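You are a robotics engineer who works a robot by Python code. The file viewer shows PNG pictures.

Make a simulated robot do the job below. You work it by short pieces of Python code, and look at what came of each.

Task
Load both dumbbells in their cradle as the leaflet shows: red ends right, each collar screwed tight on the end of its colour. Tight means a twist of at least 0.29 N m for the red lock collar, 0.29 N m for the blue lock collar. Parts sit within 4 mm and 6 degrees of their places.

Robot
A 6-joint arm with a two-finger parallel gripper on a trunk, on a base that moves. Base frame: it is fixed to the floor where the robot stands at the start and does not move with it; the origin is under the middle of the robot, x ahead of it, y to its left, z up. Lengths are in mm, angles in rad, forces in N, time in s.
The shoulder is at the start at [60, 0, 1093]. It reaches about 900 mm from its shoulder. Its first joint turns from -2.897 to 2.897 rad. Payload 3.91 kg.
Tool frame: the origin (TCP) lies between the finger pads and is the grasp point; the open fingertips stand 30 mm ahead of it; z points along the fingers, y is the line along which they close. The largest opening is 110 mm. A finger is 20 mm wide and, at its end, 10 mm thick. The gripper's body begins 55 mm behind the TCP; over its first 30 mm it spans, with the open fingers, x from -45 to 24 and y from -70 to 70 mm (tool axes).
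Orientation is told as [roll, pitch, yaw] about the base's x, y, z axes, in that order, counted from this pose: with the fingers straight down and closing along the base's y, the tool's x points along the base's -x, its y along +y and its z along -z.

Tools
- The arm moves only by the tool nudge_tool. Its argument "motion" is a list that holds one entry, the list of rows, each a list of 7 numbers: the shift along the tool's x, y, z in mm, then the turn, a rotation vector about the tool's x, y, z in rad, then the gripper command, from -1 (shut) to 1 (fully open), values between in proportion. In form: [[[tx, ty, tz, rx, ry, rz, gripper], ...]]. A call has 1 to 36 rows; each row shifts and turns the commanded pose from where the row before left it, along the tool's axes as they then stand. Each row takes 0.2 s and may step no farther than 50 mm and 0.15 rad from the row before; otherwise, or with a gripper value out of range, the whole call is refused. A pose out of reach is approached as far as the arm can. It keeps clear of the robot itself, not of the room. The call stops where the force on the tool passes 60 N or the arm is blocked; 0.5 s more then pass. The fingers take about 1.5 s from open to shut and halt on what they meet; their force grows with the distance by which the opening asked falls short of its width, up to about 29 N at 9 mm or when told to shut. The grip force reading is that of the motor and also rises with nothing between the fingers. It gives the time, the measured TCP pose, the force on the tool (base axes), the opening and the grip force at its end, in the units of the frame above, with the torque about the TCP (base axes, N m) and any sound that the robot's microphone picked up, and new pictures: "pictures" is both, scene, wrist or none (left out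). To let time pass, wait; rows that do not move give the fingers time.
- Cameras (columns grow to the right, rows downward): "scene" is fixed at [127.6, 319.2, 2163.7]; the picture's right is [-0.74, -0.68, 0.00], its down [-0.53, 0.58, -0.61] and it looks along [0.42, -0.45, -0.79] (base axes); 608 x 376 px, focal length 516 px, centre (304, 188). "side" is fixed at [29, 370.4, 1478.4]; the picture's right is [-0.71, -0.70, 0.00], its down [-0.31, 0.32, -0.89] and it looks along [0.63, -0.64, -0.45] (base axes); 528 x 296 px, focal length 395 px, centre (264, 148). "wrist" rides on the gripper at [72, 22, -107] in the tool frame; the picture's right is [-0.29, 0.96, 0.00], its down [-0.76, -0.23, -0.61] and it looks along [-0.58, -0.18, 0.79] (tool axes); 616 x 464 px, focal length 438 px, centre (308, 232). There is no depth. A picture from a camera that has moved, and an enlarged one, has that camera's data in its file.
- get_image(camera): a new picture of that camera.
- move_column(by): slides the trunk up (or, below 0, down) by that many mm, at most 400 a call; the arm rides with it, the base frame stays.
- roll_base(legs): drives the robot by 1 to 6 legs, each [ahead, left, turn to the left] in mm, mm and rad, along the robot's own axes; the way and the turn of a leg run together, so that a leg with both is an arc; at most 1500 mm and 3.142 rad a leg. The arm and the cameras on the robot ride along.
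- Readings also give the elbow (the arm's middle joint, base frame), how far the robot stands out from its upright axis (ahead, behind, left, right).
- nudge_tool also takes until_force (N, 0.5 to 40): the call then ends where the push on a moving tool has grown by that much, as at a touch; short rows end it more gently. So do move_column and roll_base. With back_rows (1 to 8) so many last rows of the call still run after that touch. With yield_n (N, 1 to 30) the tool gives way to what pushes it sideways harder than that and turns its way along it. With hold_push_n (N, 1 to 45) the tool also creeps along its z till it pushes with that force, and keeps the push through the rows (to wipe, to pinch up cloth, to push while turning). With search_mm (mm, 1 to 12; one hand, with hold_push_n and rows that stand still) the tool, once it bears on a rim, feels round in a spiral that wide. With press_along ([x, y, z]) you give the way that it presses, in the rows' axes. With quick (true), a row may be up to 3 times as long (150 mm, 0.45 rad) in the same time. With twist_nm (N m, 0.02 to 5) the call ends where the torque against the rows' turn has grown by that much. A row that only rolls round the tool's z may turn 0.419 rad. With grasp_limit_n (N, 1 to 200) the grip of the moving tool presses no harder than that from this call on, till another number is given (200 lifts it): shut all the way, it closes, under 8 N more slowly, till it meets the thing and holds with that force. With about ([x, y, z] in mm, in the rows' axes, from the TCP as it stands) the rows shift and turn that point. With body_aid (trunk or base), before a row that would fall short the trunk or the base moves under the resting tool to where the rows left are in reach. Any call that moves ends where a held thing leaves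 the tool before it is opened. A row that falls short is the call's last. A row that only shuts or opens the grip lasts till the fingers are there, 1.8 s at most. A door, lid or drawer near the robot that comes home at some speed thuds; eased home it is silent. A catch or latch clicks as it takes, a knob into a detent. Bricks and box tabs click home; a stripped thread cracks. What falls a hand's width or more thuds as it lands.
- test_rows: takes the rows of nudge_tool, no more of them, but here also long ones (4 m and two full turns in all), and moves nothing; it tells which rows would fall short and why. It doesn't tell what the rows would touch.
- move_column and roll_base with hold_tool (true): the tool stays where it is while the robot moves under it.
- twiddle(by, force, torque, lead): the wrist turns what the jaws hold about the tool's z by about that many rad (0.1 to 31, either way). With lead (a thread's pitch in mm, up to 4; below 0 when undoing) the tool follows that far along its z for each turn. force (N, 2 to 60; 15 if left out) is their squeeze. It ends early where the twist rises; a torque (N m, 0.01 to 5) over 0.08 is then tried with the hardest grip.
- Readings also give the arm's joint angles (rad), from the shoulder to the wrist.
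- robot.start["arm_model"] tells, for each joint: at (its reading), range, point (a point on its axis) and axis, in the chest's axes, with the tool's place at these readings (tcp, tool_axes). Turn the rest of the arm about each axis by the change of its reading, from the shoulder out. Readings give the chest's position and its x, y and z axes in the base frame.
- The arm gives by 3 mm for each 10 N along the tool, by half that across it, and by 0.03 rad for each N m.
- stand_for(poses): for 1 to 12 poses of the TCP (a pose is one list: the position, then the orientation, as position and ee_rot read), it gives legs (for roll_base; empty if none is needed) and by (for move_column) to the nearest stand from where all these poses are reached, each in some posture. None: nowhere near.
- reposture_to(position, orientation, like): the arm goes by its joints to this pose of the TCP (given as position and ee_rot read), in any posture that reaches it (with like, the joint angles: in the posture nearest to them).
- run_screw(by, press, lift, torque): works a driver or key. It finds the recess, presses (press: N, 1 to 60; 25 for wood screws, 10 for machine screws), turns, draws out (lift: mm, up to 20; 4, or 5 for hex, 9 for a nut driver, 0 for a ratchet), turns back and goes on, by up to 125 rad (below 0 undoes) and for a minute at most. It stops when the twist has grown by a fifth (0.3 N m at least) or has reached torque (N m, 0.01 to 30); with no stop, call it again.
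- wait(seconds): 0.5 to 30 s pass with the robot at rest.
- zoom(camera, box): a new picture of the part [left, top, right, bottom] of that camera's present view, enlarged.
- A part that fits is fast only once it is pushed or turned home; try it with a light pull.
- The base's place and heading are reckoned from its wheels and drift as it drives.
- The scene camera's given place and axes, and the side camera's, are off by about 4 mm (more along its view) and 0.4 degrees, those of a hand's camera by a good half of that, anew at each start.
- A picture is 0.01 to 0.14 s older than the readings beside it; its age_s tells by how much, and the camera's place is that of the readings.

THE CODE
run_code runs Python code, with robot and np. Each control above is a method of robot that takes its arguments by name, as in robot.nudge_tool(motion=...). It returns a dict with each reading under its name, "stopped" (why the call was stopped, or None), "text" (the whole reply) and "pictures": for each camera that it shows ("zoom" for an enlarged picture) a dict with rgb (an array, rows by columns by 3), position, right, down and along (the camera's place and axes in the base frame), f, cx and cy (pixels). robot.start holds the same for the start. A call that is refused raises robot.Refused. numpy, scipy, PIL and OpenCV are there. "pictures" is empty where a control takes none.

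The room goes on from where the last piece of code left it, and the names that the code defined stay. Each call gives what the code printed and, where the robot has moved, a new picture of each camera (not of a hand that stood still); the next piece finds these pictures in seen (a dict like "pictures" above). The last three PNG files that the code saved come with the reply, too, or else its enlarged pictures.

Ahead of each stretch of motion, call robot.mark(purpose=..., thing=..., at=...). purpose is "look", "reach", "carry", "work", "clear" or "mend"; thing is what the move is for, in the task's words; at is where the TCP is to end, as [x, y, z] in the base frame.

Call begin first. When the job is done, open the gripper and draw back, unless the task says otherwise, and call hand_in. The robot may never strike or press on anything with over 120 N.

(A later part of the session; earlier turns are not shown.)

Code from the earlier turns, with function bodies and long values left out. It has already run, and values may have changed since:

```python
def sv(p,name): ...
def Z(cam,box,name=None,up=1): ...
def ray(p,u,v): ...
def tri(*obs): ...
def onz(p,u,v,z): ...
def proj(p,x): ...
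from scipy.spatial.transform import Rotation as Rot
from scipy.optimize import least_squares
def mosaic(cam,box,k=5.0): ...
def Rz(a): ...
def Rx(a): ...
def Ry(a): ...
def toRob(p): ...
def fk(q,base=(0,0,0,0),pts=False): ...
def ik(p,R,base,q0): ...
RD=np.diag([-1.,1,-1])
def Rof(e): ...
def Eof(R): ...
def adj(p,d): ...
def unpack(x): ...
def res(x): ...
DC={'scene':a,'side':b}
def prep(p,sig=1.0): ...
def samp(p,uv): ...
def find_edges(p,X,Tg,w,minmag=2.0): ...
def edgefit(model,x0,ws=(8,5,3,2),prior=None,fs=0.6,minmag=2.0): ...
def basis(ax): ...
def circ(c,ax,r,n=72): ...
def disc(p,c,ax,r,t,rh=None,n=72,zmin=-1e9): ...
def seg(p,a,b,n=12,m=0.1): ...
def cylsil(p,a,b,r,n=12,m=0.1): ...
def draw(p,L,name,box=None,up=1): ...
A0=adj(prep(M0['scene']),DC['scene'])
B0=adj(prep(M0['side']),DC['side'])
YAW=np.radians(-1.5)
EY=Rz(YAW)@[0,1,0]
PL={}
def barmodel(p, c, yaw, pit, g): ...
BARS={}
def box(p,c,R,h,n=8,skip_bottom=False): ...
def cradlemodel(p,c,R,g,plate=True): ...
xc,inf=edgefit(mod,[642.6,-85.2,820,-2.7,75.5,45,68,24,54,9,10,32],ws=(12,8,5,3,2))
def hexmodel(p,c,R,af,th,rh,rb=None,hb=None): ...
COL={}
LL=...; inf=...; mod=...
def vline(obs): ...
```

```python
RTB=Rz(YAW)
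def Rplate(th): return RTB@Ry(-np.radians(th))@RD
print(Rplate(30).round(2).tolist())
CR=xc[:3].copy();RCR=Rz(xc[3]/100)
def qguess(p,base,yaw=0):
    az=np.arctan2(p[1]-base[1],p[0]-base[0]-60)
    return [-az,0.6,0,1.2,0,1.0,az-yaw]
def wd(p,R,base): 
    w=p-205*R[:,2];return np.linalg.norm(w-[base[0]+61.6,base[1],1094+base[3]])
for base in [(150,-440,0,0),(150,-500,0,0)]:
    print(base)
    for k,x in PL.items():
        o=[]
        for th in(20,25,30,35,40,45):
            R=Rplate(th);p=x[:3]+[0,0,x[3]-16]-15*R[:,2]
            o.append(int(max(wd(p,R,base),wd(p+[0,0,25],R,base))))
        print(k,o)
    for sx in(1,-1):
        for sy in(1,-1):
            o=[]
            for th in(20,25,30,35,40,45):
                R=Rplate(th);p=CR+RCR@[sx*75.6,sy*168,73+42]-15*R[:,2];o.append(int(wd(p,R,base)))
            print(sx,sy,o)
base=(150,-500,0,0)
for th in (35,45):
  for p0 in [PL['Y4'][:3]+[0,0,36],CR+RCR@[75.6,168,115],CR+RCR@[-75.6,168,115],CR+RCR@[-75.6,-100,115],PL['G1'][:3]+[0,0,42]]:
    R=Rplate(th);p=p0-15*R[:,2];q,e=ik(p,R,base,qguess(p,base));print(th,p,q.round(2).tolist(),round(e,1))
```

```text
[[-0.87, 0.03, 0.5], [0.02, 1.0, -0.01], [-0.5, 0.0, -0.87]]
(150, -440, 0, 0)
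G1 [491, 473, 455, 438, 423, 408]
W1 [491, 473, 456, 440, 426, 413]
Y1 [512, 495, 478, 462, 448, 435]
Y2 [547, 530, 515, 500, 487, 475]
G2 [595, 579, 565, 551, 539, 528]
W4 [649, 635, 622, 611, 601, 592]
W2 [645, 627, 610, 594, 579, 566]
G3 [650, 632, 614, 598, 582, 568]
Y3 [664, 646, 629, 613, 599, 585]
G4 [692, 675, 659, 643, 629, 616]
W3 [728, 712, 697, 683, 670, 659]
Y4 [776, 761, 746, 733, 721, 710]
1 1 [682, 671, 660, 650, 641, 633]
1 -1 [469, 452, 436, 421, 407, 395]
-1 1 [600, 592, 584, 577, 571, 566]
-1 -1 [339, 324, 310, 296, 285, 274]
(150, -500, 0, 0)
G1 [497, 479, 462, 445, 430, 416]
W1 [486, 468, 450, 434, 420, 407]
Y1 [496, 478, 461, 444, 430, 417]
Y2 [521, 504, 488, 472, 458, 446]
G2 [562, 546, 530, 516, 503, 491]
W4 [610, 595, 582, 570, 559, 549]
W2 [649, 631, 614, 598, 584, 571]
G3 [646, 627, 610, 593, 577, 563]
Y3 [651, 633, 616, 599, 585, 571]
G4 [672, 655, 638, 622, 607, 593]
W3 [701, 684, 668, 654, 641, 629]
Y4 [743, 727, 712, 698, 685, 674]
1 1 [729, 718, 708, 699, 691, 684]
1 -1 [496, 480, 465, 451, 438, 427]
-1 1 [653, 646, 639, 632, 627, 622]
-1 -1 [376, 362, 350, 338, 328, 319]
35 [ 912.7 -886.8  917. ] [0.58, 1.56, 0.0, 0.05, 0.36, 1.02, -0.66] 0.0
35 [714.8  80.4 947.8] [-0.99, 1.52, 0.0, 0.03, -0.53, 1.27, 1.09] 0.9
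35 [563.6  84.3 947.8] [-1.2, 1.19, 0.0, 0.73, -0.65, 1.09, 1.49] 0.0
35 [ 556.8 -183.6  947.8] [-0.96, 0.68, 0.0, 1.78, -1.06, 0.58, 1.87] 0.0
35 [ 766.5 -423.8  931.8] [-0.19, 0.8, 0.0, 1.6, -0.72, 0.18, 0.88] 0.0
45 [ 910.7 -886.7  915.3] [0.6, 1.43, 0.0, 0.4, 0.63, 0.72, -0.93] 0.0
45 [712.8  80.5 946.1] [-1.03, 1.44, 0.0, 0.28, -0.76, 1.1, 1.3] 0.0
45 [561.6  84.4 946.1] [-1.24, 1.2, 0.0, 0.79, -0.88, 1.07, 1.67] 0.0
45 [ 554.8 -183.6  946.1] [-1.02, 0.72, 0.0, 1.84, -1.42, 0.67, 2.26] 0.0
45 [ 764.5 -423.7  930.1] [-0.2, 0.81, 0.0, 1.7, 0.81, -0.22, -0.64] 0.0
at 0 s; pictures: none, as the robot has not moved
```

```python
S=dict(p=np.array(robot.start['position'],float),R=Rof(robot.start['ee_rot']),w=110.,r=robot.start)
LOG=[]
def G(w): return float(np.clip(w/55-1,-1,1))
def rv(R): return Rot.from_matrix(R).as_rotvec()
def ex(v): return Rot.from_rotvec(v).as_matrix()
def meas(r=None):
    r=r or S['r'];return np.array(r['position'],float),Rof(r['ee_rot'])
def torows(poses,p=None,R=None):
    p=S['p'] if p is None else p;R=S['R'] if R is None else R;rows=[]
    for q,Q,w in poses:
        rows.append([*map(float,R.T@(q-p)),*map(float,rv(R.T@Q)),G(w)]);p,R=q,Q
    return rows
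def plan(way,v=46,wmax=0.135,acc=14,blend=40,vend=None,start=None):
    """way: list of dict(p,R,w,v,b): smooth path, returns list of (p,R,w) per row. v: mm per row on the leg to that point, b: corner radius"""
    p0,R0,w0=start or (S['p'],S['R'],S['w'])
    Ps=[np.array(p0,float)];Rs=[R0];Ws=[w0];Vs=[v];Bs=[0]
    for d in way:
        Ps.append(np.array(d.get('p',Ps[-1]),float));Rs.append(d.get('R',Rs[-1]));Ws.append(d.get('w',Ws[-1]));Vs.append(d.get('v',v));Bs.append(d.get('b',blend))
    n=len(Ps);K=46/wmax
    Ln=[max(np.linalg.norm(Ps[i+1]-Ps[i]),K*np.linalg.norm(rv(Rs[i].T@Rs[i+1])),1e-3) for i in range(n-1)]
    def at(i,t): return Ps[i]+(Ps[i+1]-Ps[i])*t,Rs[i]@ex(rv(Rs[i].T@Rs[i+1])*t),Ws[i]+(Ws[i+1]-Ws[i])*t
    def mix(a,b,t): return a[0]+(b[0]-a[0])*t,a[1]@ex(rv(a[1].T@b[1])*t),a[2]+(b[2]-a[2])*t
    bl=[0]+[min(Bs[i],Ln[i-1]*0.5,Ln[i]*0.5) for i in range(1,n-1)]+[0]
    D=[];VM=[]
    for i in range(n-1):
        a,b=bl[i]/Ln[i],1-bl[i+1]/Ln[i]
        for t in np.linspace(a,b,max(2,int(Ln[i]*(b-a)/1.5)+1),endpoint=(i==n-2)): D.append(at(i,t));VM.append(Vs[i+1])
        if i<n-2:
            if bl[i+1]>0:
                A_,C_,B_=at(i,b),at(i,1),at(i+1,bl[i+1]/Ln[i+1])
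                for t in np.linspace(0,1,max(3,int(bl[i+1])),endpoint=False):
                    D.append(mix(mix(A_,C_,t),mix(C_,B_,t),t));VM.append(min(Vs[i+1]+(Vs[i+2]-Vs[i+1])*t,10+bl[i+1]*1.2))
            else: VM[-1]=min(VM[-1],5)
    ds=np.array([max(np.linalg.norm(b[0]-a[0]),K*np.linalg.norm(rv(a[1].T@b[1])),1e-6) for a,b in zip(D,D[1:])])
    V=np.array(VM,float);V[0]=min(V[0],6);V[-1]=min(V[-1],vend or 4)
    for i in range(1,len(V)): V[i]=min(V[i],np.sqrt(V[i-1]**2+2*acc*ds[i-1]))
    for i in range(len(V)-2,-1,-1): V[i]=min(V[i],np.sqrt(V[i+1]**2+2*acc*ds[i]))
    T=np.r_[0,np.cumsum(ds/((V[1:]+V[:-1])/2))];N=max(1,int(np.ceil(T[-1])));out=[]
    for t in np.linspace(0,T[-1],N+1)[1:]:
        i=min(np.searchsorted(T,t,side='right')-1,len(D)-2);out.append(mix(D[i],D[i+1],min(1,(t-T[i])/(T[i+1]-T[i]))))
    return out
def show(r,tag=''):
    p,R=meas(r)
    print(tag,'t',r['time_s'],'p',p,'err',p-S['p'],'rot mrad',rv(R@S['R'].T)*1000,'F',r['force'],'M',r['moment'],'w',r['grip_width'],r['grasp_force'],'| stop:',r['stopped'])
def run(poses,tag='',quiet=False,test=True,**kw):
    for i in range(0,len(poses),36):
        ch=poses[i:i+36];rows=torows(ch)
        if test:
            t=robot.test_rows(motion=[rows])['text']
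            if 'every row is in reach' not in t: raise RuntimeError(t)
        r=robot.nudge_tool(motion=[rows],**kw);S['r']=r;LOG.append((tag,r['text']))
        if r['stopped']:
            S['p'],S['R']=meas(r);S['w']=ch[-1][2];show(r,tag);print(r['text']);return r
        S['p'],S['R'],S['w']=ch[-1]
    if not quiet: show(r,tag)
    return r
def go(way,tag='',kw={},**k): return run(plan(way,**k),tag,**kw)
def roll(dx,dy):
    x,y,h=S['r']['robot x, y, heading'];d=Rz(-h)@[dx,dy,0]
    r=robot.roll_base(legs=[[float(d[0]),float(d[1]),0]]);x2,y2,h2=r['robot x, y, heading'];Q=Rz(h2-h)
    S['p']=Q@(S['p']-[x,y,0])+[x2,y2,0];S['R']=Q@S['R'];S['r']=r;LOG.append(('roll',r['text']));show(r,'roll');print(r['robot x, y, heading'],r['stands out']);return r
RBAR=RTB@Rz(np.pi/2)@RD
ps=plan([dict(p=[370,-320,1110],R=Rz(0.8)@RD,w=85,b=120),dict(p=[457,-116,1060],R=RBAR,w=60)])
print(len(ps))
robot.mark(purpose='reach',thing='first dumbbell bar',at=[610,-546,858])
r=run(ps,'swing');print(r['text'])
```

```text
15
swing t 4.2 p [ 459.9 -113.  1060.6] err [2.9 3.  0.6] rot mrad [ 4.  -0.1 -1.6] F [0.5, -0.1, 1.1] M [0.0, -0.01, -0.01] w 60.3 0.2 | stop: None
time_s: 4.2
position: [459.9, -113.0, 1060.6]
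ee_rot: [0.0, -0.004, 1.543]
force: [0.5, -0.1, 1.1]
moment: [0.0, -0.01, -0.01]
grip_width: 60.3
grasp_force: 0.2
joint angles: [0.25, 0.466, 0.0, 1.56, -0.007, 1.126, -1.791]
elbow: [194.0, -35.3, 1429.3]
joints allow a turn about the tool's z of: [4.712, -1.047]
trunk travel left (down, up): [-533.0, 57.0]
robot x, y, heading: [-2.7, -0.1, 0.005]
stands out: [516.0, 298.0, 296.0, 298.0]
chest position: [-11.9, -7.2, 1098.0]
chest axes: [[1.0, -0.0002, 0.0099], [0.0001, 1.0, 0.0063], [-0.0099, -0.0063, 0.9999]]
at 4 s; pictures: scene, wrist, side
```

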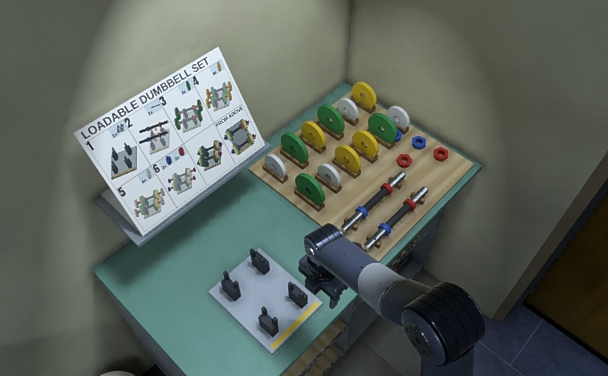

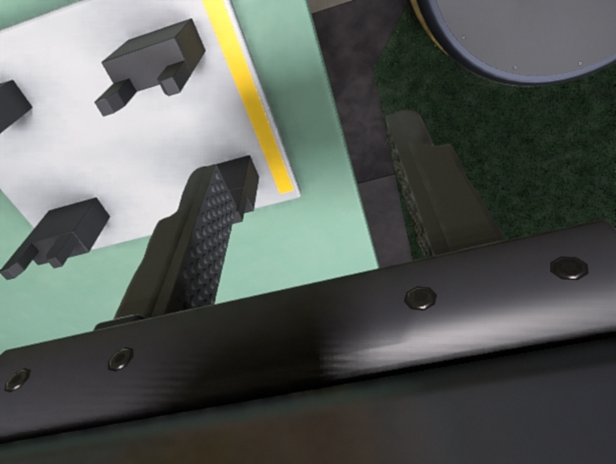

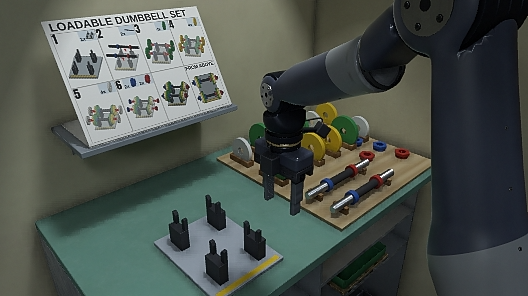

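```python
def cam(name,box,k=5.0): return adj(prep(mosaic(name,box,k)),DC[name])
A1=cam('scene',[280,210,390,320]);B1=cam('side',[235,55,350,225])
sv(A1,'a.png');sv(B1,'b.png')
p,R=meas()
def tl(x): return p+R@np.array(x,float)
def handL(pic,w):
    L=[]
    for s in(1,-1): L+=box(pic,tl([0,s*(w/2+5),15]),R,[10,5,15],n=5)
    L+=box(pic,tl([-10.5,0,-70]),R,[34.5,45,15],n=10)
    return L
draw(A1,handL(A1,60.3),'a.png',up=2);draw(B1,handL(B1,60.3),'b.png',up=1.7)
W1=prep(mosaic('wrist',[0,0,340,290],2.5))
def mod(x): return cradlemodel(W1,x[:3],RCR@ex(x[3:6]/100),xc[4:],plate=False)
draw(W1,mod(np.r_[CR,0,0,0]),'c.png',up=1.5)
WP1=(p,R,W1)
```

```text
at 4 s; pictures: a.png, b.png, c.png
```

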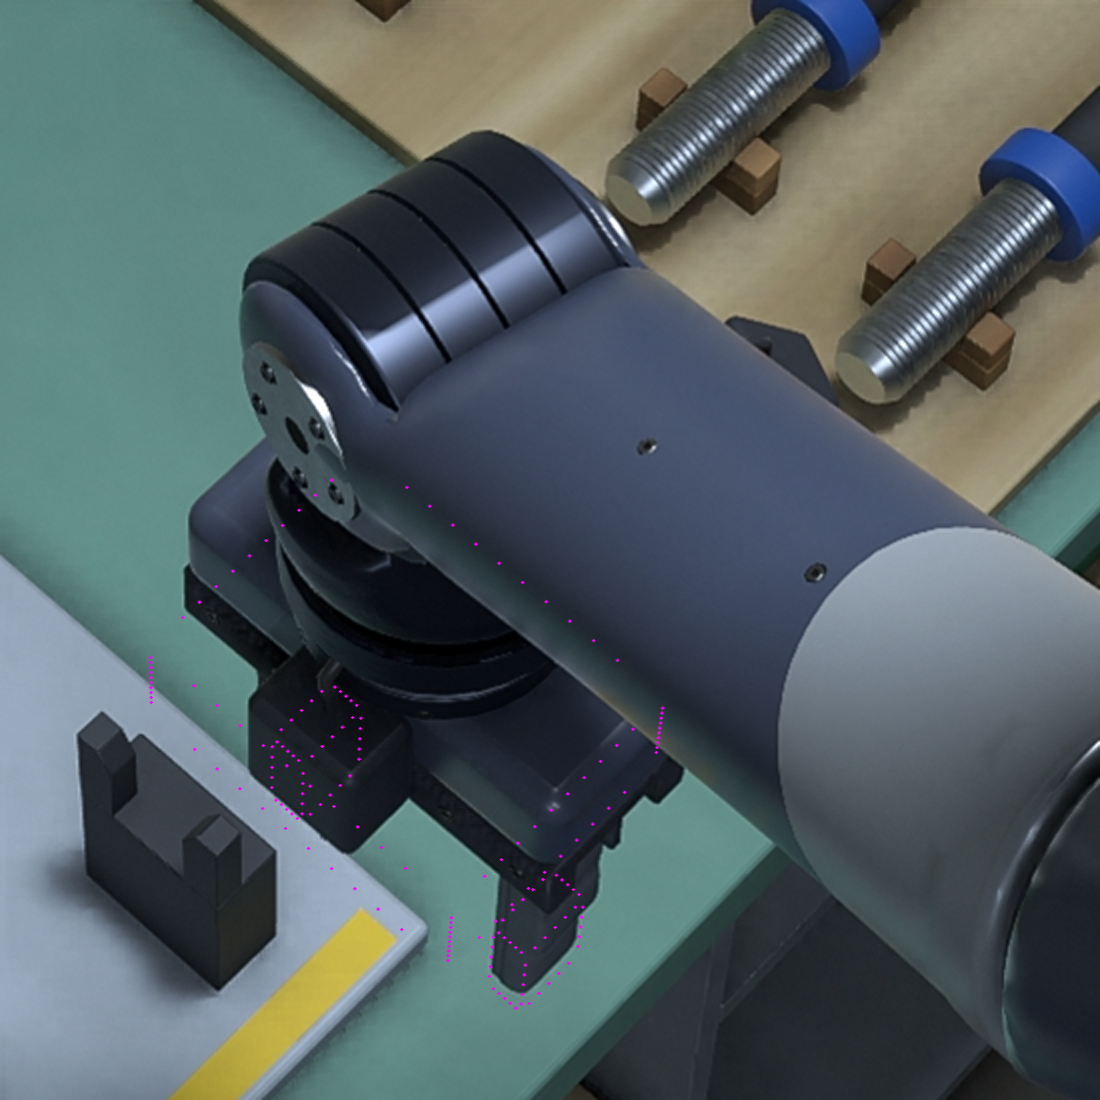

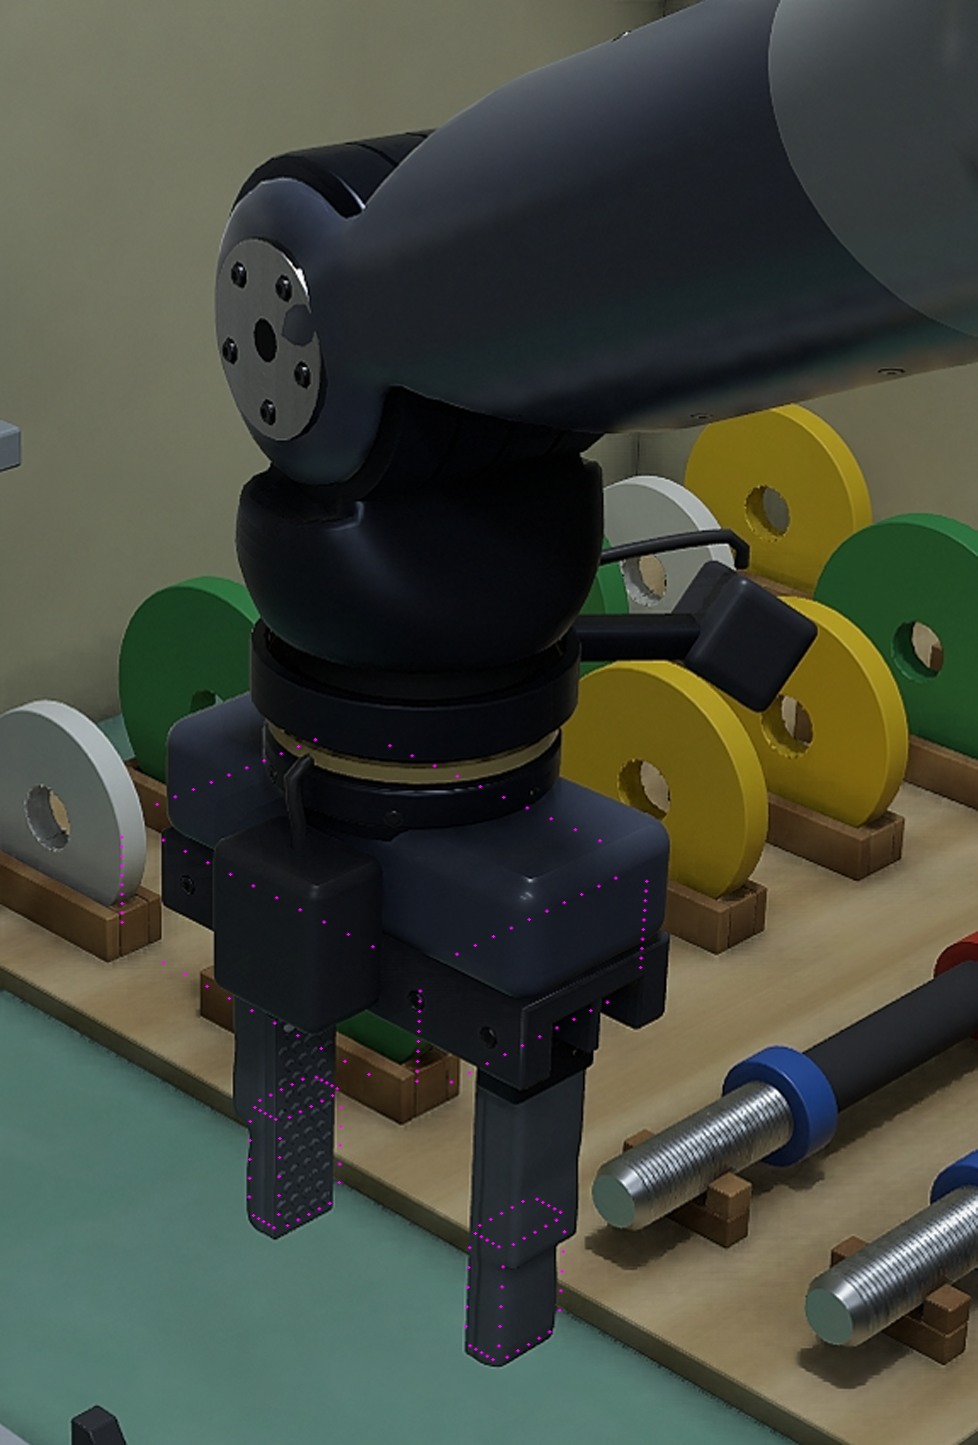

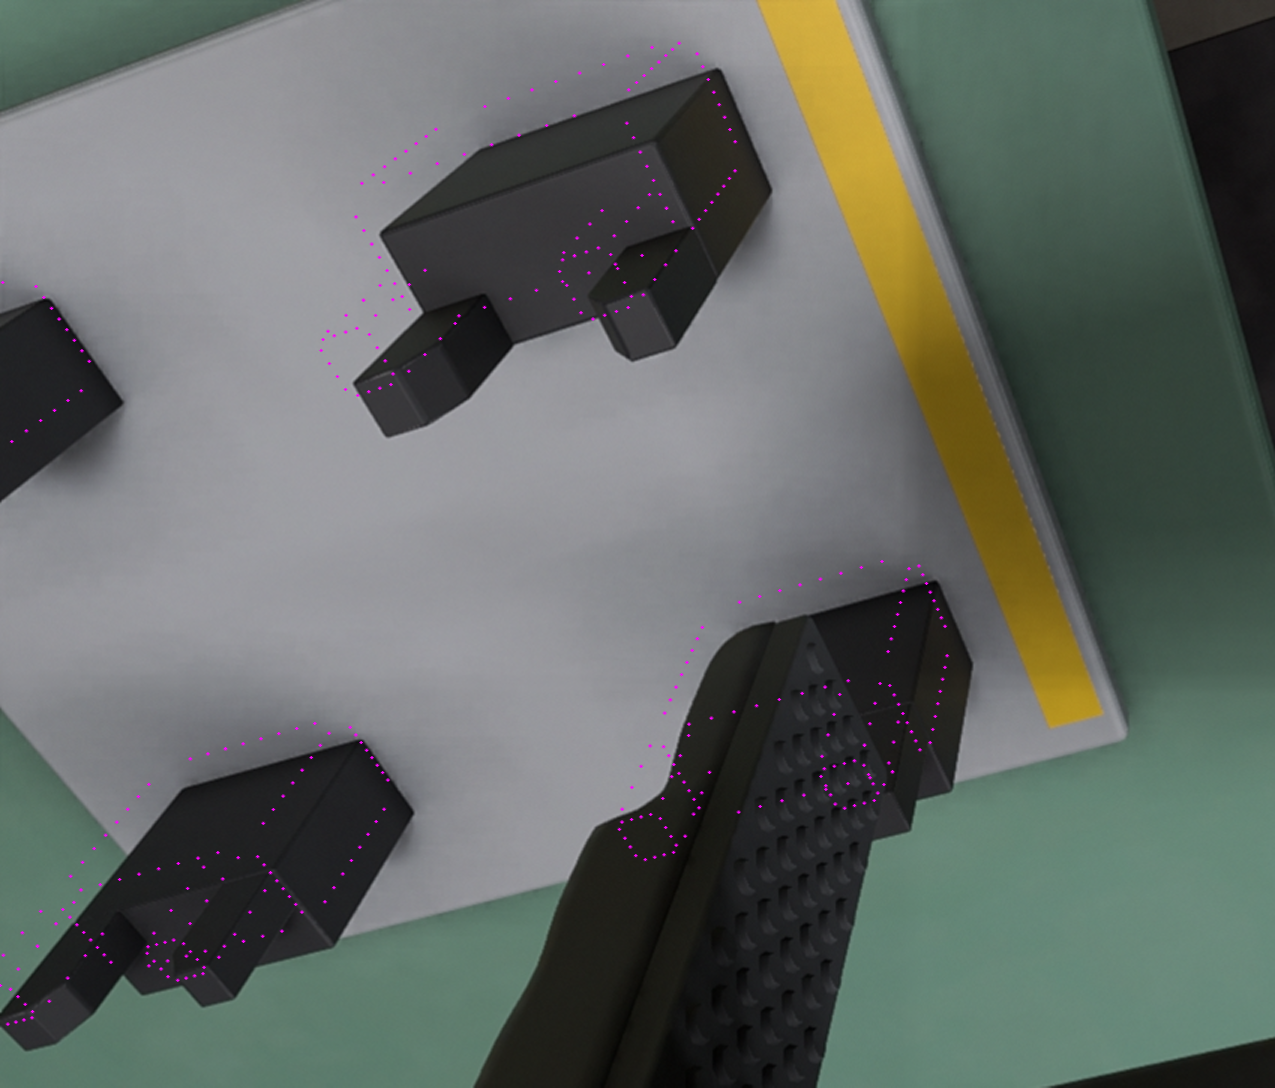

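```python
for k,(a,b) in {'tip':((519,993),(495,1366)),'bodytop':((553,805),(530,879)),'j6':((296,437),(265,340)),'railbot':((548,912),(522,1090)),'railtopfar':((185,568),(162,829)),'box':((352,853),(320,1033)),'railtopnear':((546,872),(522,1003)),'railnearR':((681,765),(669,935))}.items():
    x,e=tri((A1,a[0]/2,a[1]/2),(B1,b[0]/1.7,b[1]/1.7));print(k,x,e,R.T@(x-p))
# wrist: start from hand-picked corners
pts=[([-75.57-25.74,68.32,53.14],(655,142)),([-75.57+25.74,68.32,53.14],(380,234)),([-75.57-25.74,68.32,0],(720,69)),([-75.57-25.74,44.71,0],(772,190)),([75.57-25.74,-44.71,0],(362,740)),([75.57-25.74,-68.32,0],(414,812)),([75.57-25.74,-68.32,53.14],(335,945)),([-75.57-25.74,-44.71,0],(937,581)),([75.57-25.74,44.71,0],(123,403))]
def f(x): return np.concatenate([proj(W1,x[:3]+RCR@ex(x[3:6]/100)@np.array(a))-np.array(b)/1.5 for a,b in pts])
s=least_squares(f,np.r_[CR,0,0,0]);print(s.x,s.fun)
x,inf=edgefit(mod,s.x,ws=(4,3,2));print(x,x[:3]-CR,inf)
draw(W1,mod(x),'c.png',up=1.5)
print(R.T@(W1['position']-p),W1['right']@R,W1['f'],W1['cx'],W1['cy'])
```

```text
tip [ 425.3 -107.5 1023.9] [0.2, 0.2] [-4.3 34.7 36.7]
bodytop [ 412.5  -95.1 1157.6] [0.1, 0.1] [-16.9  47.9 -96.9]
j6 [ 474.1  -80.3 1259.8] [0.3, 0.3] [ -33.9  -13.3 -199. ]
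railbot [ 410.8  -94.5 1108.6] [0.4, 0.4] [-17.3  49.6 -48. ]
railtopfar [ 520.8  -96.1 1128.3] [0.4, 0.4] [-18.8 -60.4 -67.6]
box [ 450.4  -74.5 1113.8] [0.0, 0.0] [-38.5  10.5 -53.1]
railtopnear [ 411.3  -93.3 1129.9] [0.1, 0.1] [-18.7  49.2 -69.2]
railnearR [ 404.3 -131.4 1133.8] [0.3, 0.3] [ 19.7  55.1 -73.3]
[ 621.6  -88.7  837.2 -248.1    5.3 -121.7] [-20.4  23.6  44.6  -9.4  -4.8  13.6  -9.8  -2.5  -2.1  25.5   2.5  46.5   8.3 -30.9 -14.7 -34.3  -4.7 -34.3]
[ 623.7  -88.   836.9 -250.4    4.4 -118.7] [-19.8  -2.2  16.4] {'n': 43, 'med': 0.32, 'inl': 0.7}
[  72.1   21.4 -104.7] [-0.3  1.  -0. ] 1096.25 770.0 580.0
at 4 s; pictures: c.png
```

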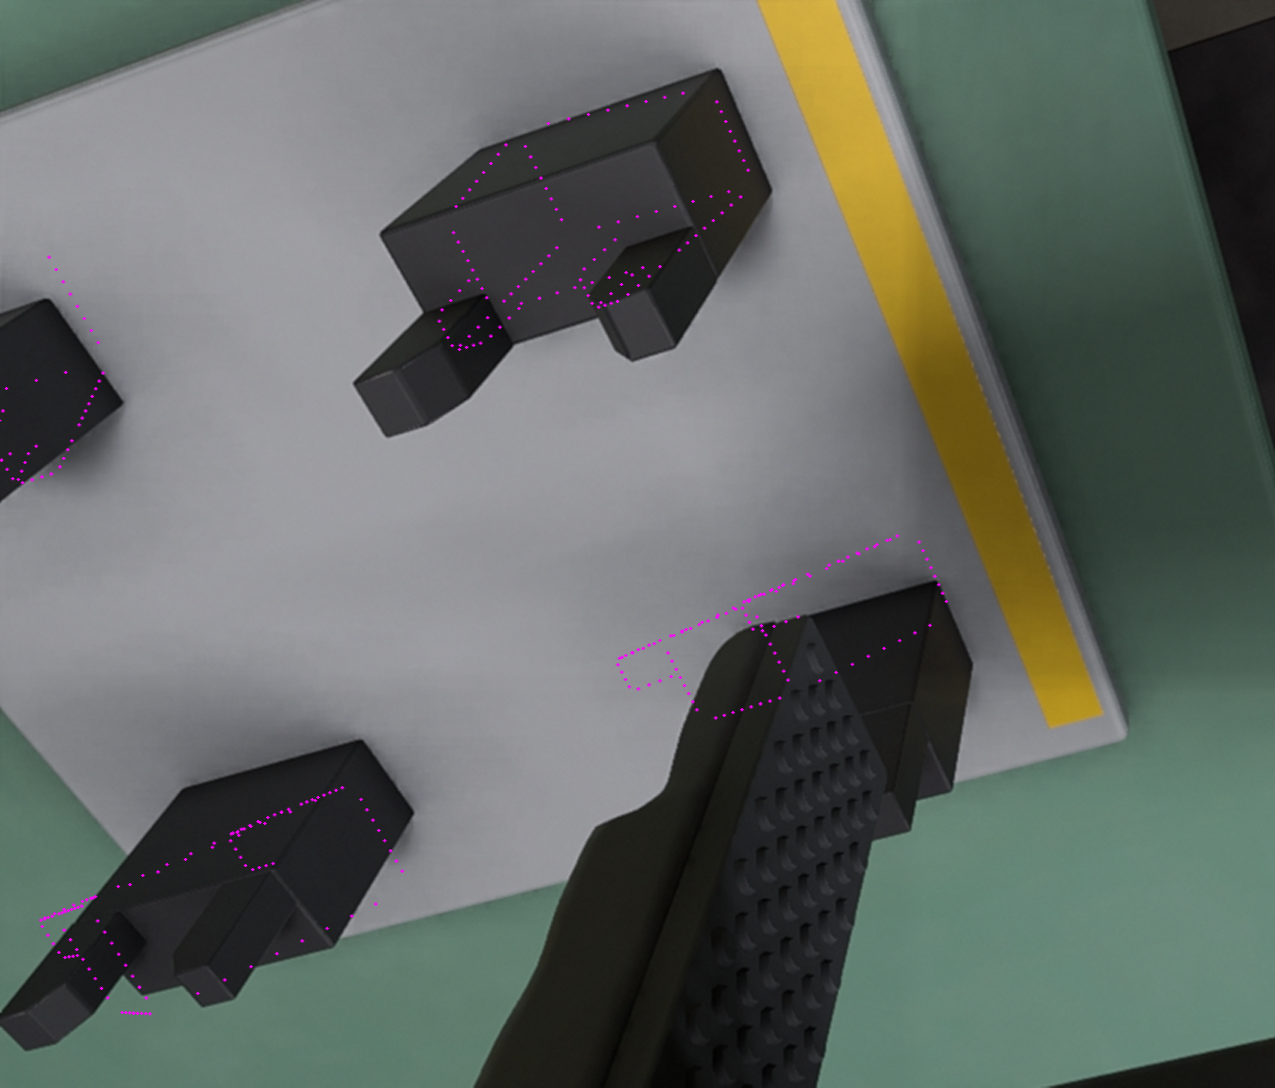

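```python
def f(x): return np.concatenate([proj(W1,CR+x[:3]+RCR@ex(x[3:6]/100)@np.array(a))-np.array(b)/1.5 for a,b in pts])
s=least_squares(f,np.zeros(6));print(s.x,s.fun)
def mod(x): return cradlemodel(W1,CR+x[:3],RCR@ex(x[3:6]/100),xc[4:],plate=False)
print(RCR,xc)
```

```text
[ -21.9   -2.9   16.7 -248.1    5.3 -121.7] [-20.4  23.6  44.6  -9.4  -4.8  13.6  -9.8  -2.5  -2.1  25.5   2.5  46.5   8.3 -30.9 -14.7 -34.3  -4.7 -34.3]
[[ 1.  0.  0.]
 [-0.  1. -0.]
 [-0.  0.  1.]] [643.5 -85.8 820.5  -2.6  75.6  44.7  68.3  25.7  53.1   8.8   9.6  32.3]
at 4 s; pictures: none, as the robot has not moved
```

```python
pts=[([a[0],-a[1],a[2]],b) for a,b in pts]
s=least_squares(f,np.zeros(6));print(s.x,s.fun)
for sc in (1,0.9925):
    def mod(x): return cradlemodel(W1,CR+x[:3],RCR@ex(x[3:6]/100),xc[4:]*sc,plate=False)
    x,inf=edgefit(mod,s.x,ws=(4,3,2));print(sc,x.round(2).tolist(),inf)
draw(W1,mod(x),'c.png',up=1.5)
```

```text
[-3.5  6.   3.4 -0.8 -0.4 -0.7] [-0.1  0.   0.1  0.1 -0.  -0.7  0.3  1.3 -0.1 -1.5  0.4  0.1 -0.7  2.1 -0.6 -1.4  0.7 -0.2]
1 [-3.78, 5.92, 3.84, -0.73, -0.28, -0.54] {'n': 229, 'med': 0.32, 'inl': 0.85}
0.9925 [-5.22, 5.12, 6.16, -0.8, -0.24, -0.57] {'n': 220, 'med': 0.37, 'inl': 0.86}
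at 4 s; pictures: c.png
```

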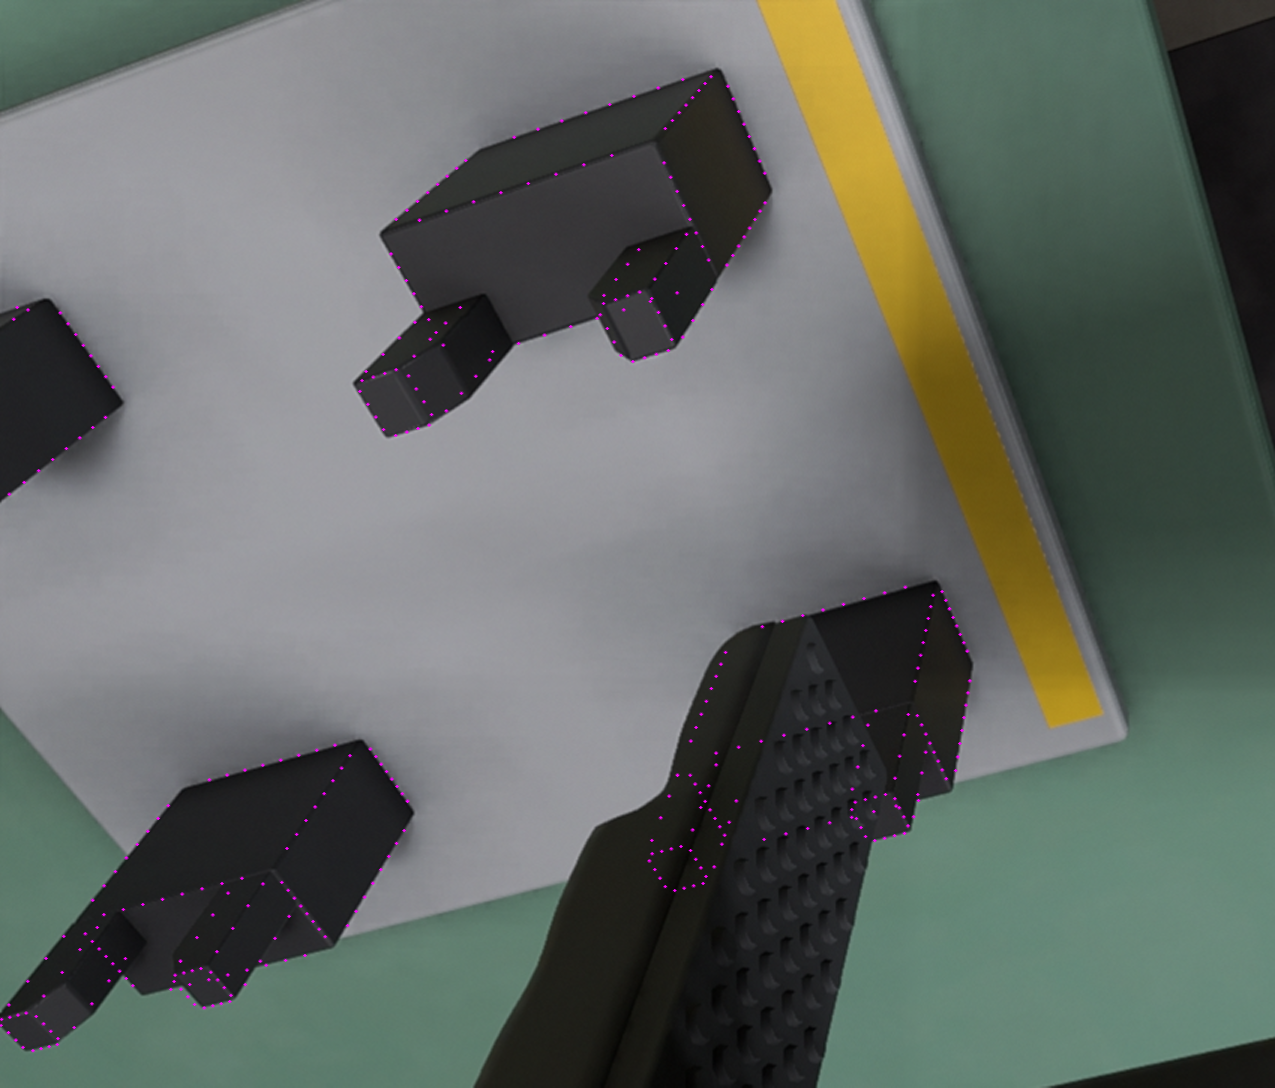

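```python
robot.mark(purpose='reach',thing='first dumbbell bar',at=[605,-542,864])
r=roll(148,-428);print(r['text']);print({a:b for a,b in r['pictures']['scene'].items() if a!='rgb'})
```

```text
roll t 7.0 p [ 607.  -551.2 1060.5] err [-1.8  4.9  0.5] rot mrad [ 3.  -0.1  1.4] F [0.5, -1.0, 0.4] M [-0.03, 0.0, 0.0] w 60.3 0.1 | stop: None
[150.3, -435.6, -0.005] [516.0, 300.0, 296.0, 296.0]
time_s: 7.0
position: [607.0, -551.2, 1060.5]
ee_rot: [0.0, -0.003, 1.536]
force: [0.5, -1.0, 0.4]
moment: [-0.03, 0.0, 0.0]
grip_width: 60.3
grasp_force: 0.1
joint angles: [0.26, 0.489, 0.0, 1.532, -0.002, 1.136, -1.803]
elbow: [346.6, -477.3, 1427.4]
trunk travel left (down, up): [-533.0, 57.0]
robot x, y, heading: [150.3, -435.6, -0.005]
stands out: [516.0, 300.0, 296.0, 296.0]
chest position: [130.8, -437.0, 1094.8]
chest axes: [[0.9999, -0.0072, 0.0157], [0.0072, 1.0, -0.0007], [-0.0157, 0.0008, 0.9999]]
{'position': array([ 127.6,  319.2, 2163.7]), 'right': array([-0.7, -0.7,  0. ]), 'down': array([-0.5,  0.6, -0.6]), 'along': array([ 0.4, -0.5, -0.8]), 'f': 516.5, 'cx': 304.0, 'cy': 188.0, 'age_s': 0.073}
at 7 s; pictures: scene, wrist, side
```

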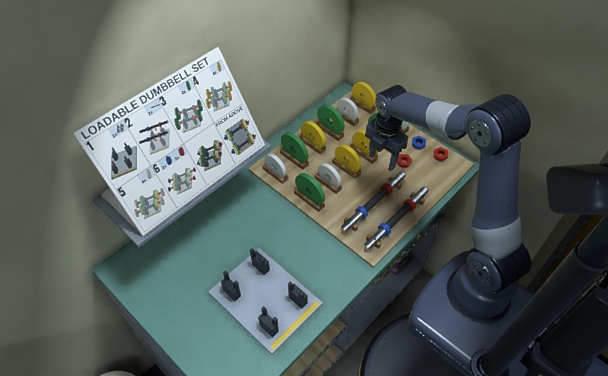

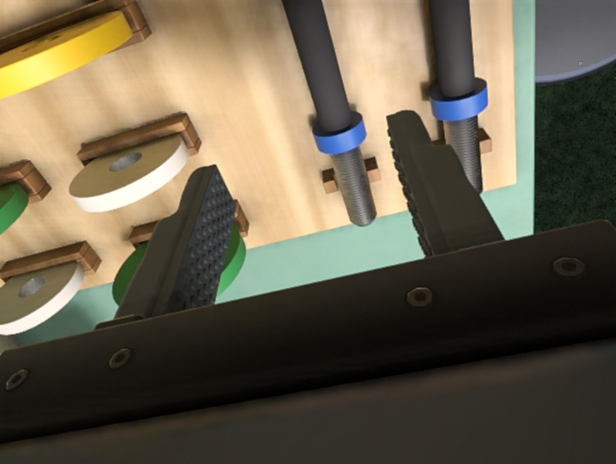

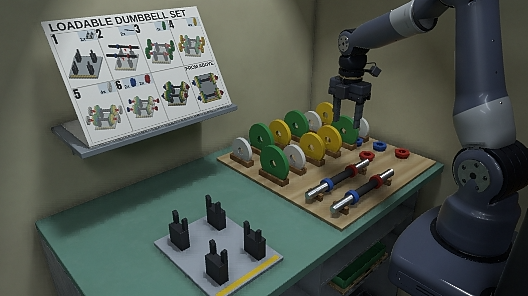

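```python
def grab(c,rad,k=5.0):
    "calibrated enlargements of both fixed cameras round world point c"
    out=[]
    for n in('scene','side'):
        b=adj(robot.start['pictures'][n],DC[n]);u=proj(b,c);rr=rad*b['f']/((np.array(c)-b['position'])@b['along'])
        W,H={'scene':(608,376),'side':(528,296)}[n]
        out.append(cam(n,[int(max(0,u[0]-rr)),int(max(0,u[1]-rr)),int(min(W,u[0]+rr)),int(min(H,u[1]+rr))],k))
    return out
def handmodel(pic,p,R,w,g):
    rx,ry,rz0,rz1,bx,by,bz0,bz1,fx,ft,fz=g;L=[]
    tl=lambda x:p+R@np.array(x,float)
    L+=box(pic,tl([0,0,(rz0+rz1)/2]),R,[rx,ry,(rz0-rz1)/2],n=8)
    L+=box(pic,tl([-(bx+rx)/2,0,(bz0+bz1)/2]),R,[(bx-rx)/2,by,(bz0-bz1)/2],n=5)
    for s in(1,-1):
        B=box(pic,tl([0,s*(w/2+ft/2),fz-10]),R,[fx,ft/2,10],n=5)
        L+=[(q,X,T,m&~(((X-p)@R[:,2])<fz-19.9)) for q,X,T,m in B]
    return L
HG=np.array([21,55,-55,-76,44,16,-60,-97,10,8,30.])
p2,R2=meas();A2,B2=grab(p2+[0,0,50],120)
def mod(x): return sum([handmodel(q,WP1[0]+x[:3],WP1[1],60.3,x[6:]) for q in(A1,B1)]+[handmodel(q,p2+x[3:6],R2,60.3,x[6:]) for q in(A2,B2)],[])
x0=np.r_[5.5,-3,-7,5.5,-3,-7,HG]
L=mod(x0);draw(A2,L,'a.png',up=2.2);draw(B2,L,'b.png',up=2.2);draw(B1,L,'c.png',up=1.7)
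```

```text
at 7 s; pictures: a.png, b.png, c.png
```

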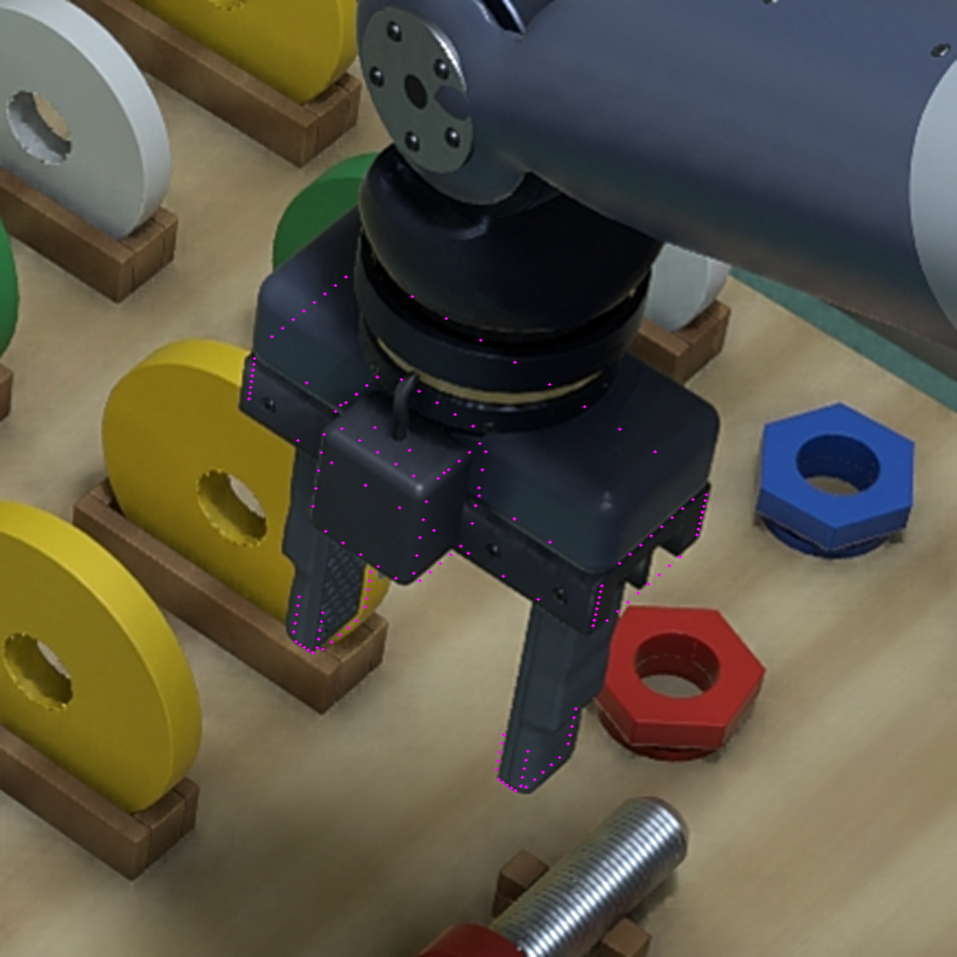

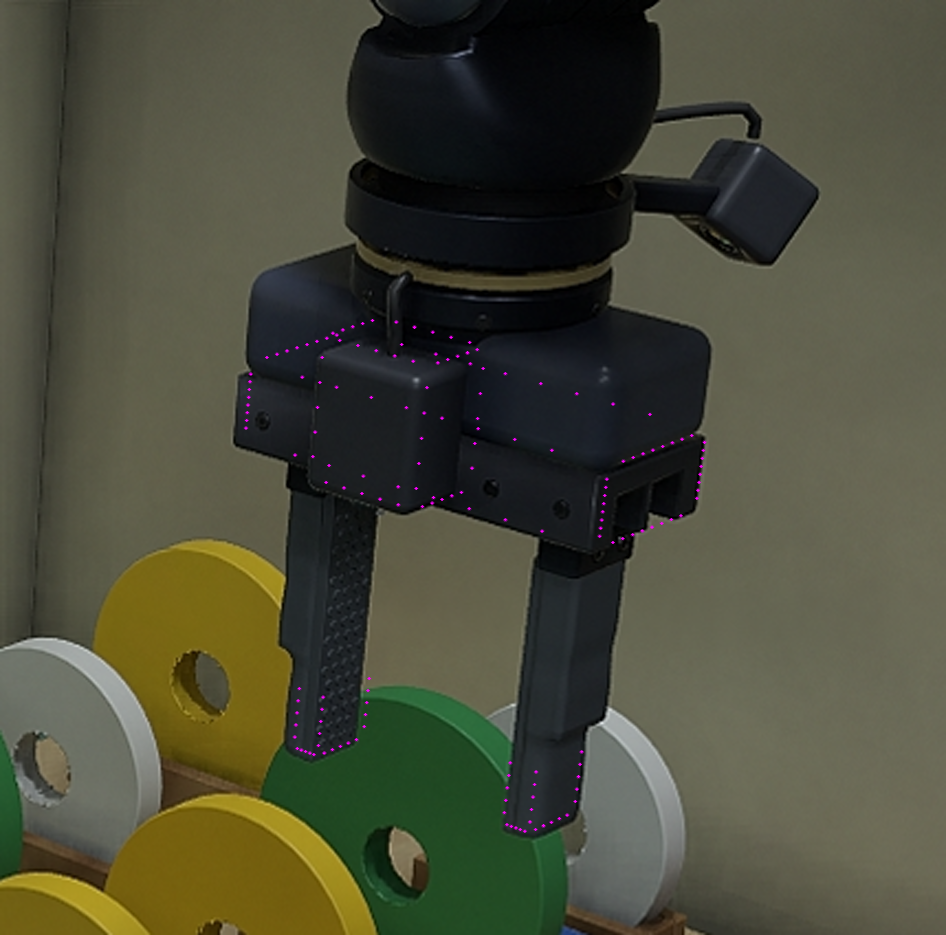

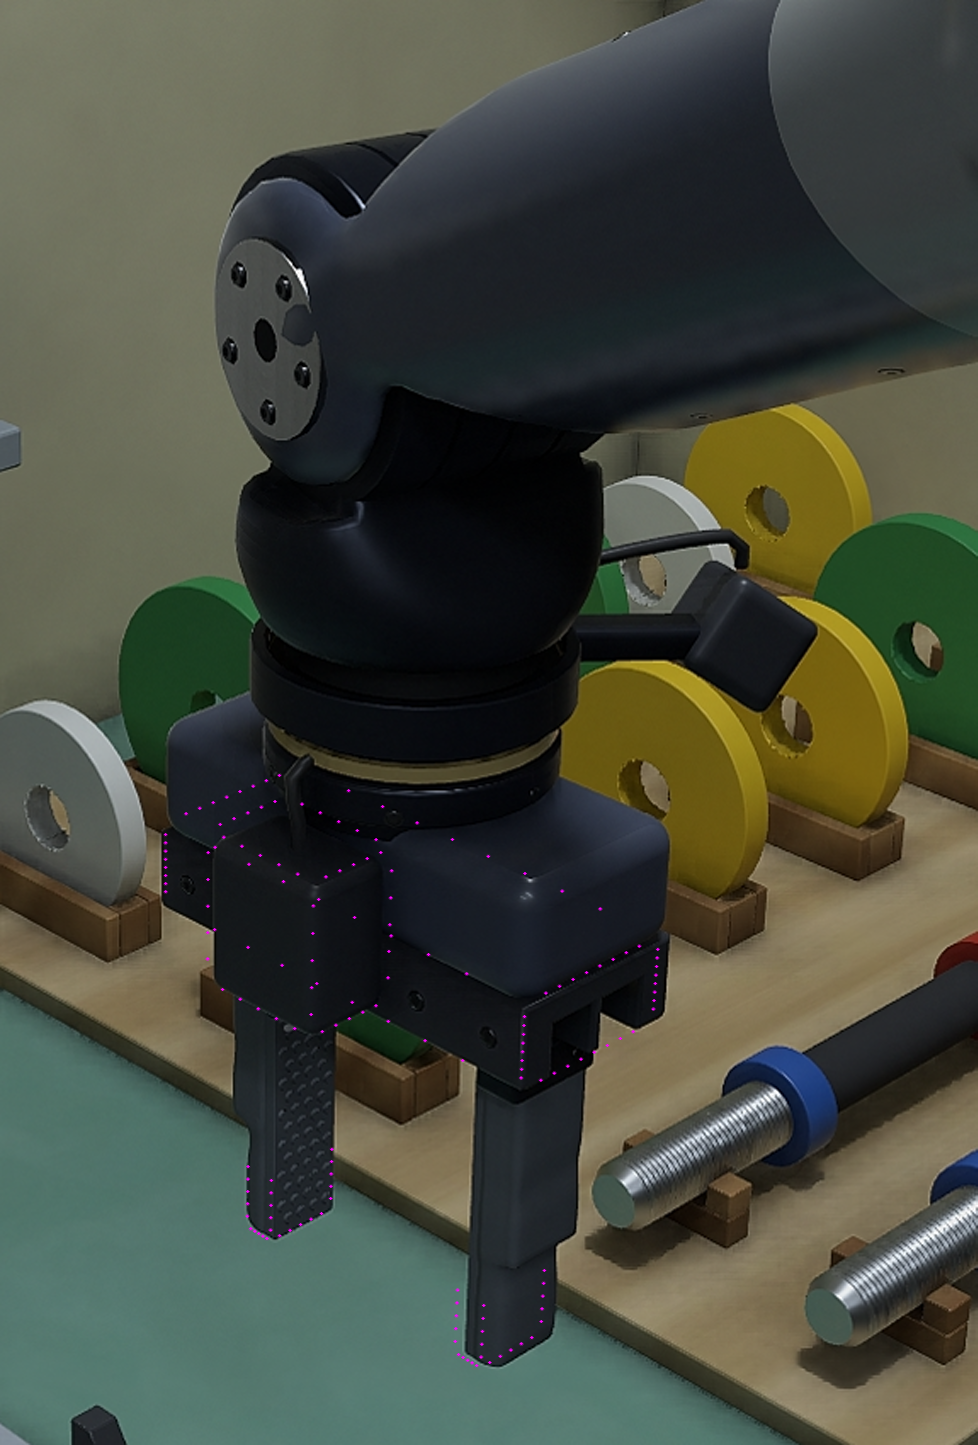

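```python
def handmodel(pic,p,R,w,g):
    rx,ry,rz0,rz1,bx,by,bz0,fx,ft,fz,dw,sy1,sy2,sz=g;L=[]
    tl=lambda x:p+R@np.array(x,float)
    v=R.T@(pic['position']-p)
    for q,X,T,m in box(pic,tl([0,0,(rz0+rz1)/2]),R,[rx,ry,(rz0-rz1)/2],n=10):
        x=(X-p)@R;t=abs(T[0]@R)
        m=m&~((x[:,2]<rz1+0.1)&(t[2]<0.5))            # top edges are covered
        m=m&~((x[:,0]<0)&(abs(x[:,1])<24))&~((t[0]>0.5)&(abs(x[:,0])<15))
        L.append((q,X,T,m))
    for q,X,T,m in box(pic,tl([-(bx+rx)/2,0,bz0-14]),R,[(bx-rx)/2,by,14],n=5):
        x=(X-p)@R;t=abs(T[0]@R);L.append((q,X,T,m&(x[:,2]>bz0-27.9)&~((t[2]>0.5)&(x[:,1]*v[1]>0))&(v[0]<0)))
    for s in(1,-1):
        for q,X,T,m in box(pic,tl([0,s*((w+dw)/2+ft/2),fz-9]),R,[fx,ft/2,9],n=6):
            x=(X-p)@R;t=abs(T[0]@R);yy=x[:,1]-s*((w+dw)/2+ft/2)
            L.append((q,X,T,m&(x[:,2]>fz-17.9)&~((t[2]>0.5)&(x[:,0]*v[0]>0)&(yy*v[1]>0))))
    sx=np.sign(v[0])
    if abs(v[0])/np.linalg.norm(v)>0.3:
        for y in(sy1,-sy1,sy2,-sy2):
            X,T,_=circ(tl([sx*rx,y,sz]),R[:,0],2.4,10);L.append((pic,X,T,np.full(10,bool(sx>0 or abs(y)>35 or y*v[1]>0))))
    return L
HG=np.array([22.5,56,-55,-76,43,15,-60,10,8,30.,-2,45,24,-65])
def mod(x): return sum([handmodel(q,WP1[0]+x[:3],WP1[1]@ex(x[6:9]/100),60.3,x[12:]) for q in(A1,B1)]+[handmodel(q,p2+x[3:6],R2@ex(x[9:12]/100),60.3,x[12:]) for q in(A2,B2)],[])
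x0=np.r_[6,-3.5,-7,6.5,-2,-8,np.zeros(6),HG]
x,inf=edgefit(mod,x0,ws=(7,5,3,2,2),prior=lambda x:np.r_[(x[14]+x[21]+25)*10,x[6:12]*2,(x[12:]-HG)*0.2],minmag=1.5);print(x.round(2).tolist(),inf)
L=mod(x);draw(A2,L,'a.png',up=2.2);draw(B2,L,'b.png',up=2.2);draw(B1,L,'c.png',up=1.7);xh=x
```

```text
[4.42, -3.57, -6.54, 7.09, -3.97, -9.17, -0.55, 0.34, -0.07, -0.5, 0.53, -0.25, 22.65, 55.79, -55.42, -76.06, 43.71, 15.64, -60.07, 9.63, 9.67, 30.42, 1.7, 46.3, 25.26, -64.4] {'n': 390, 'med': 0.34, 'inl': 0.87}
at 7 s; pictures: a.png, b.png, c.png
```

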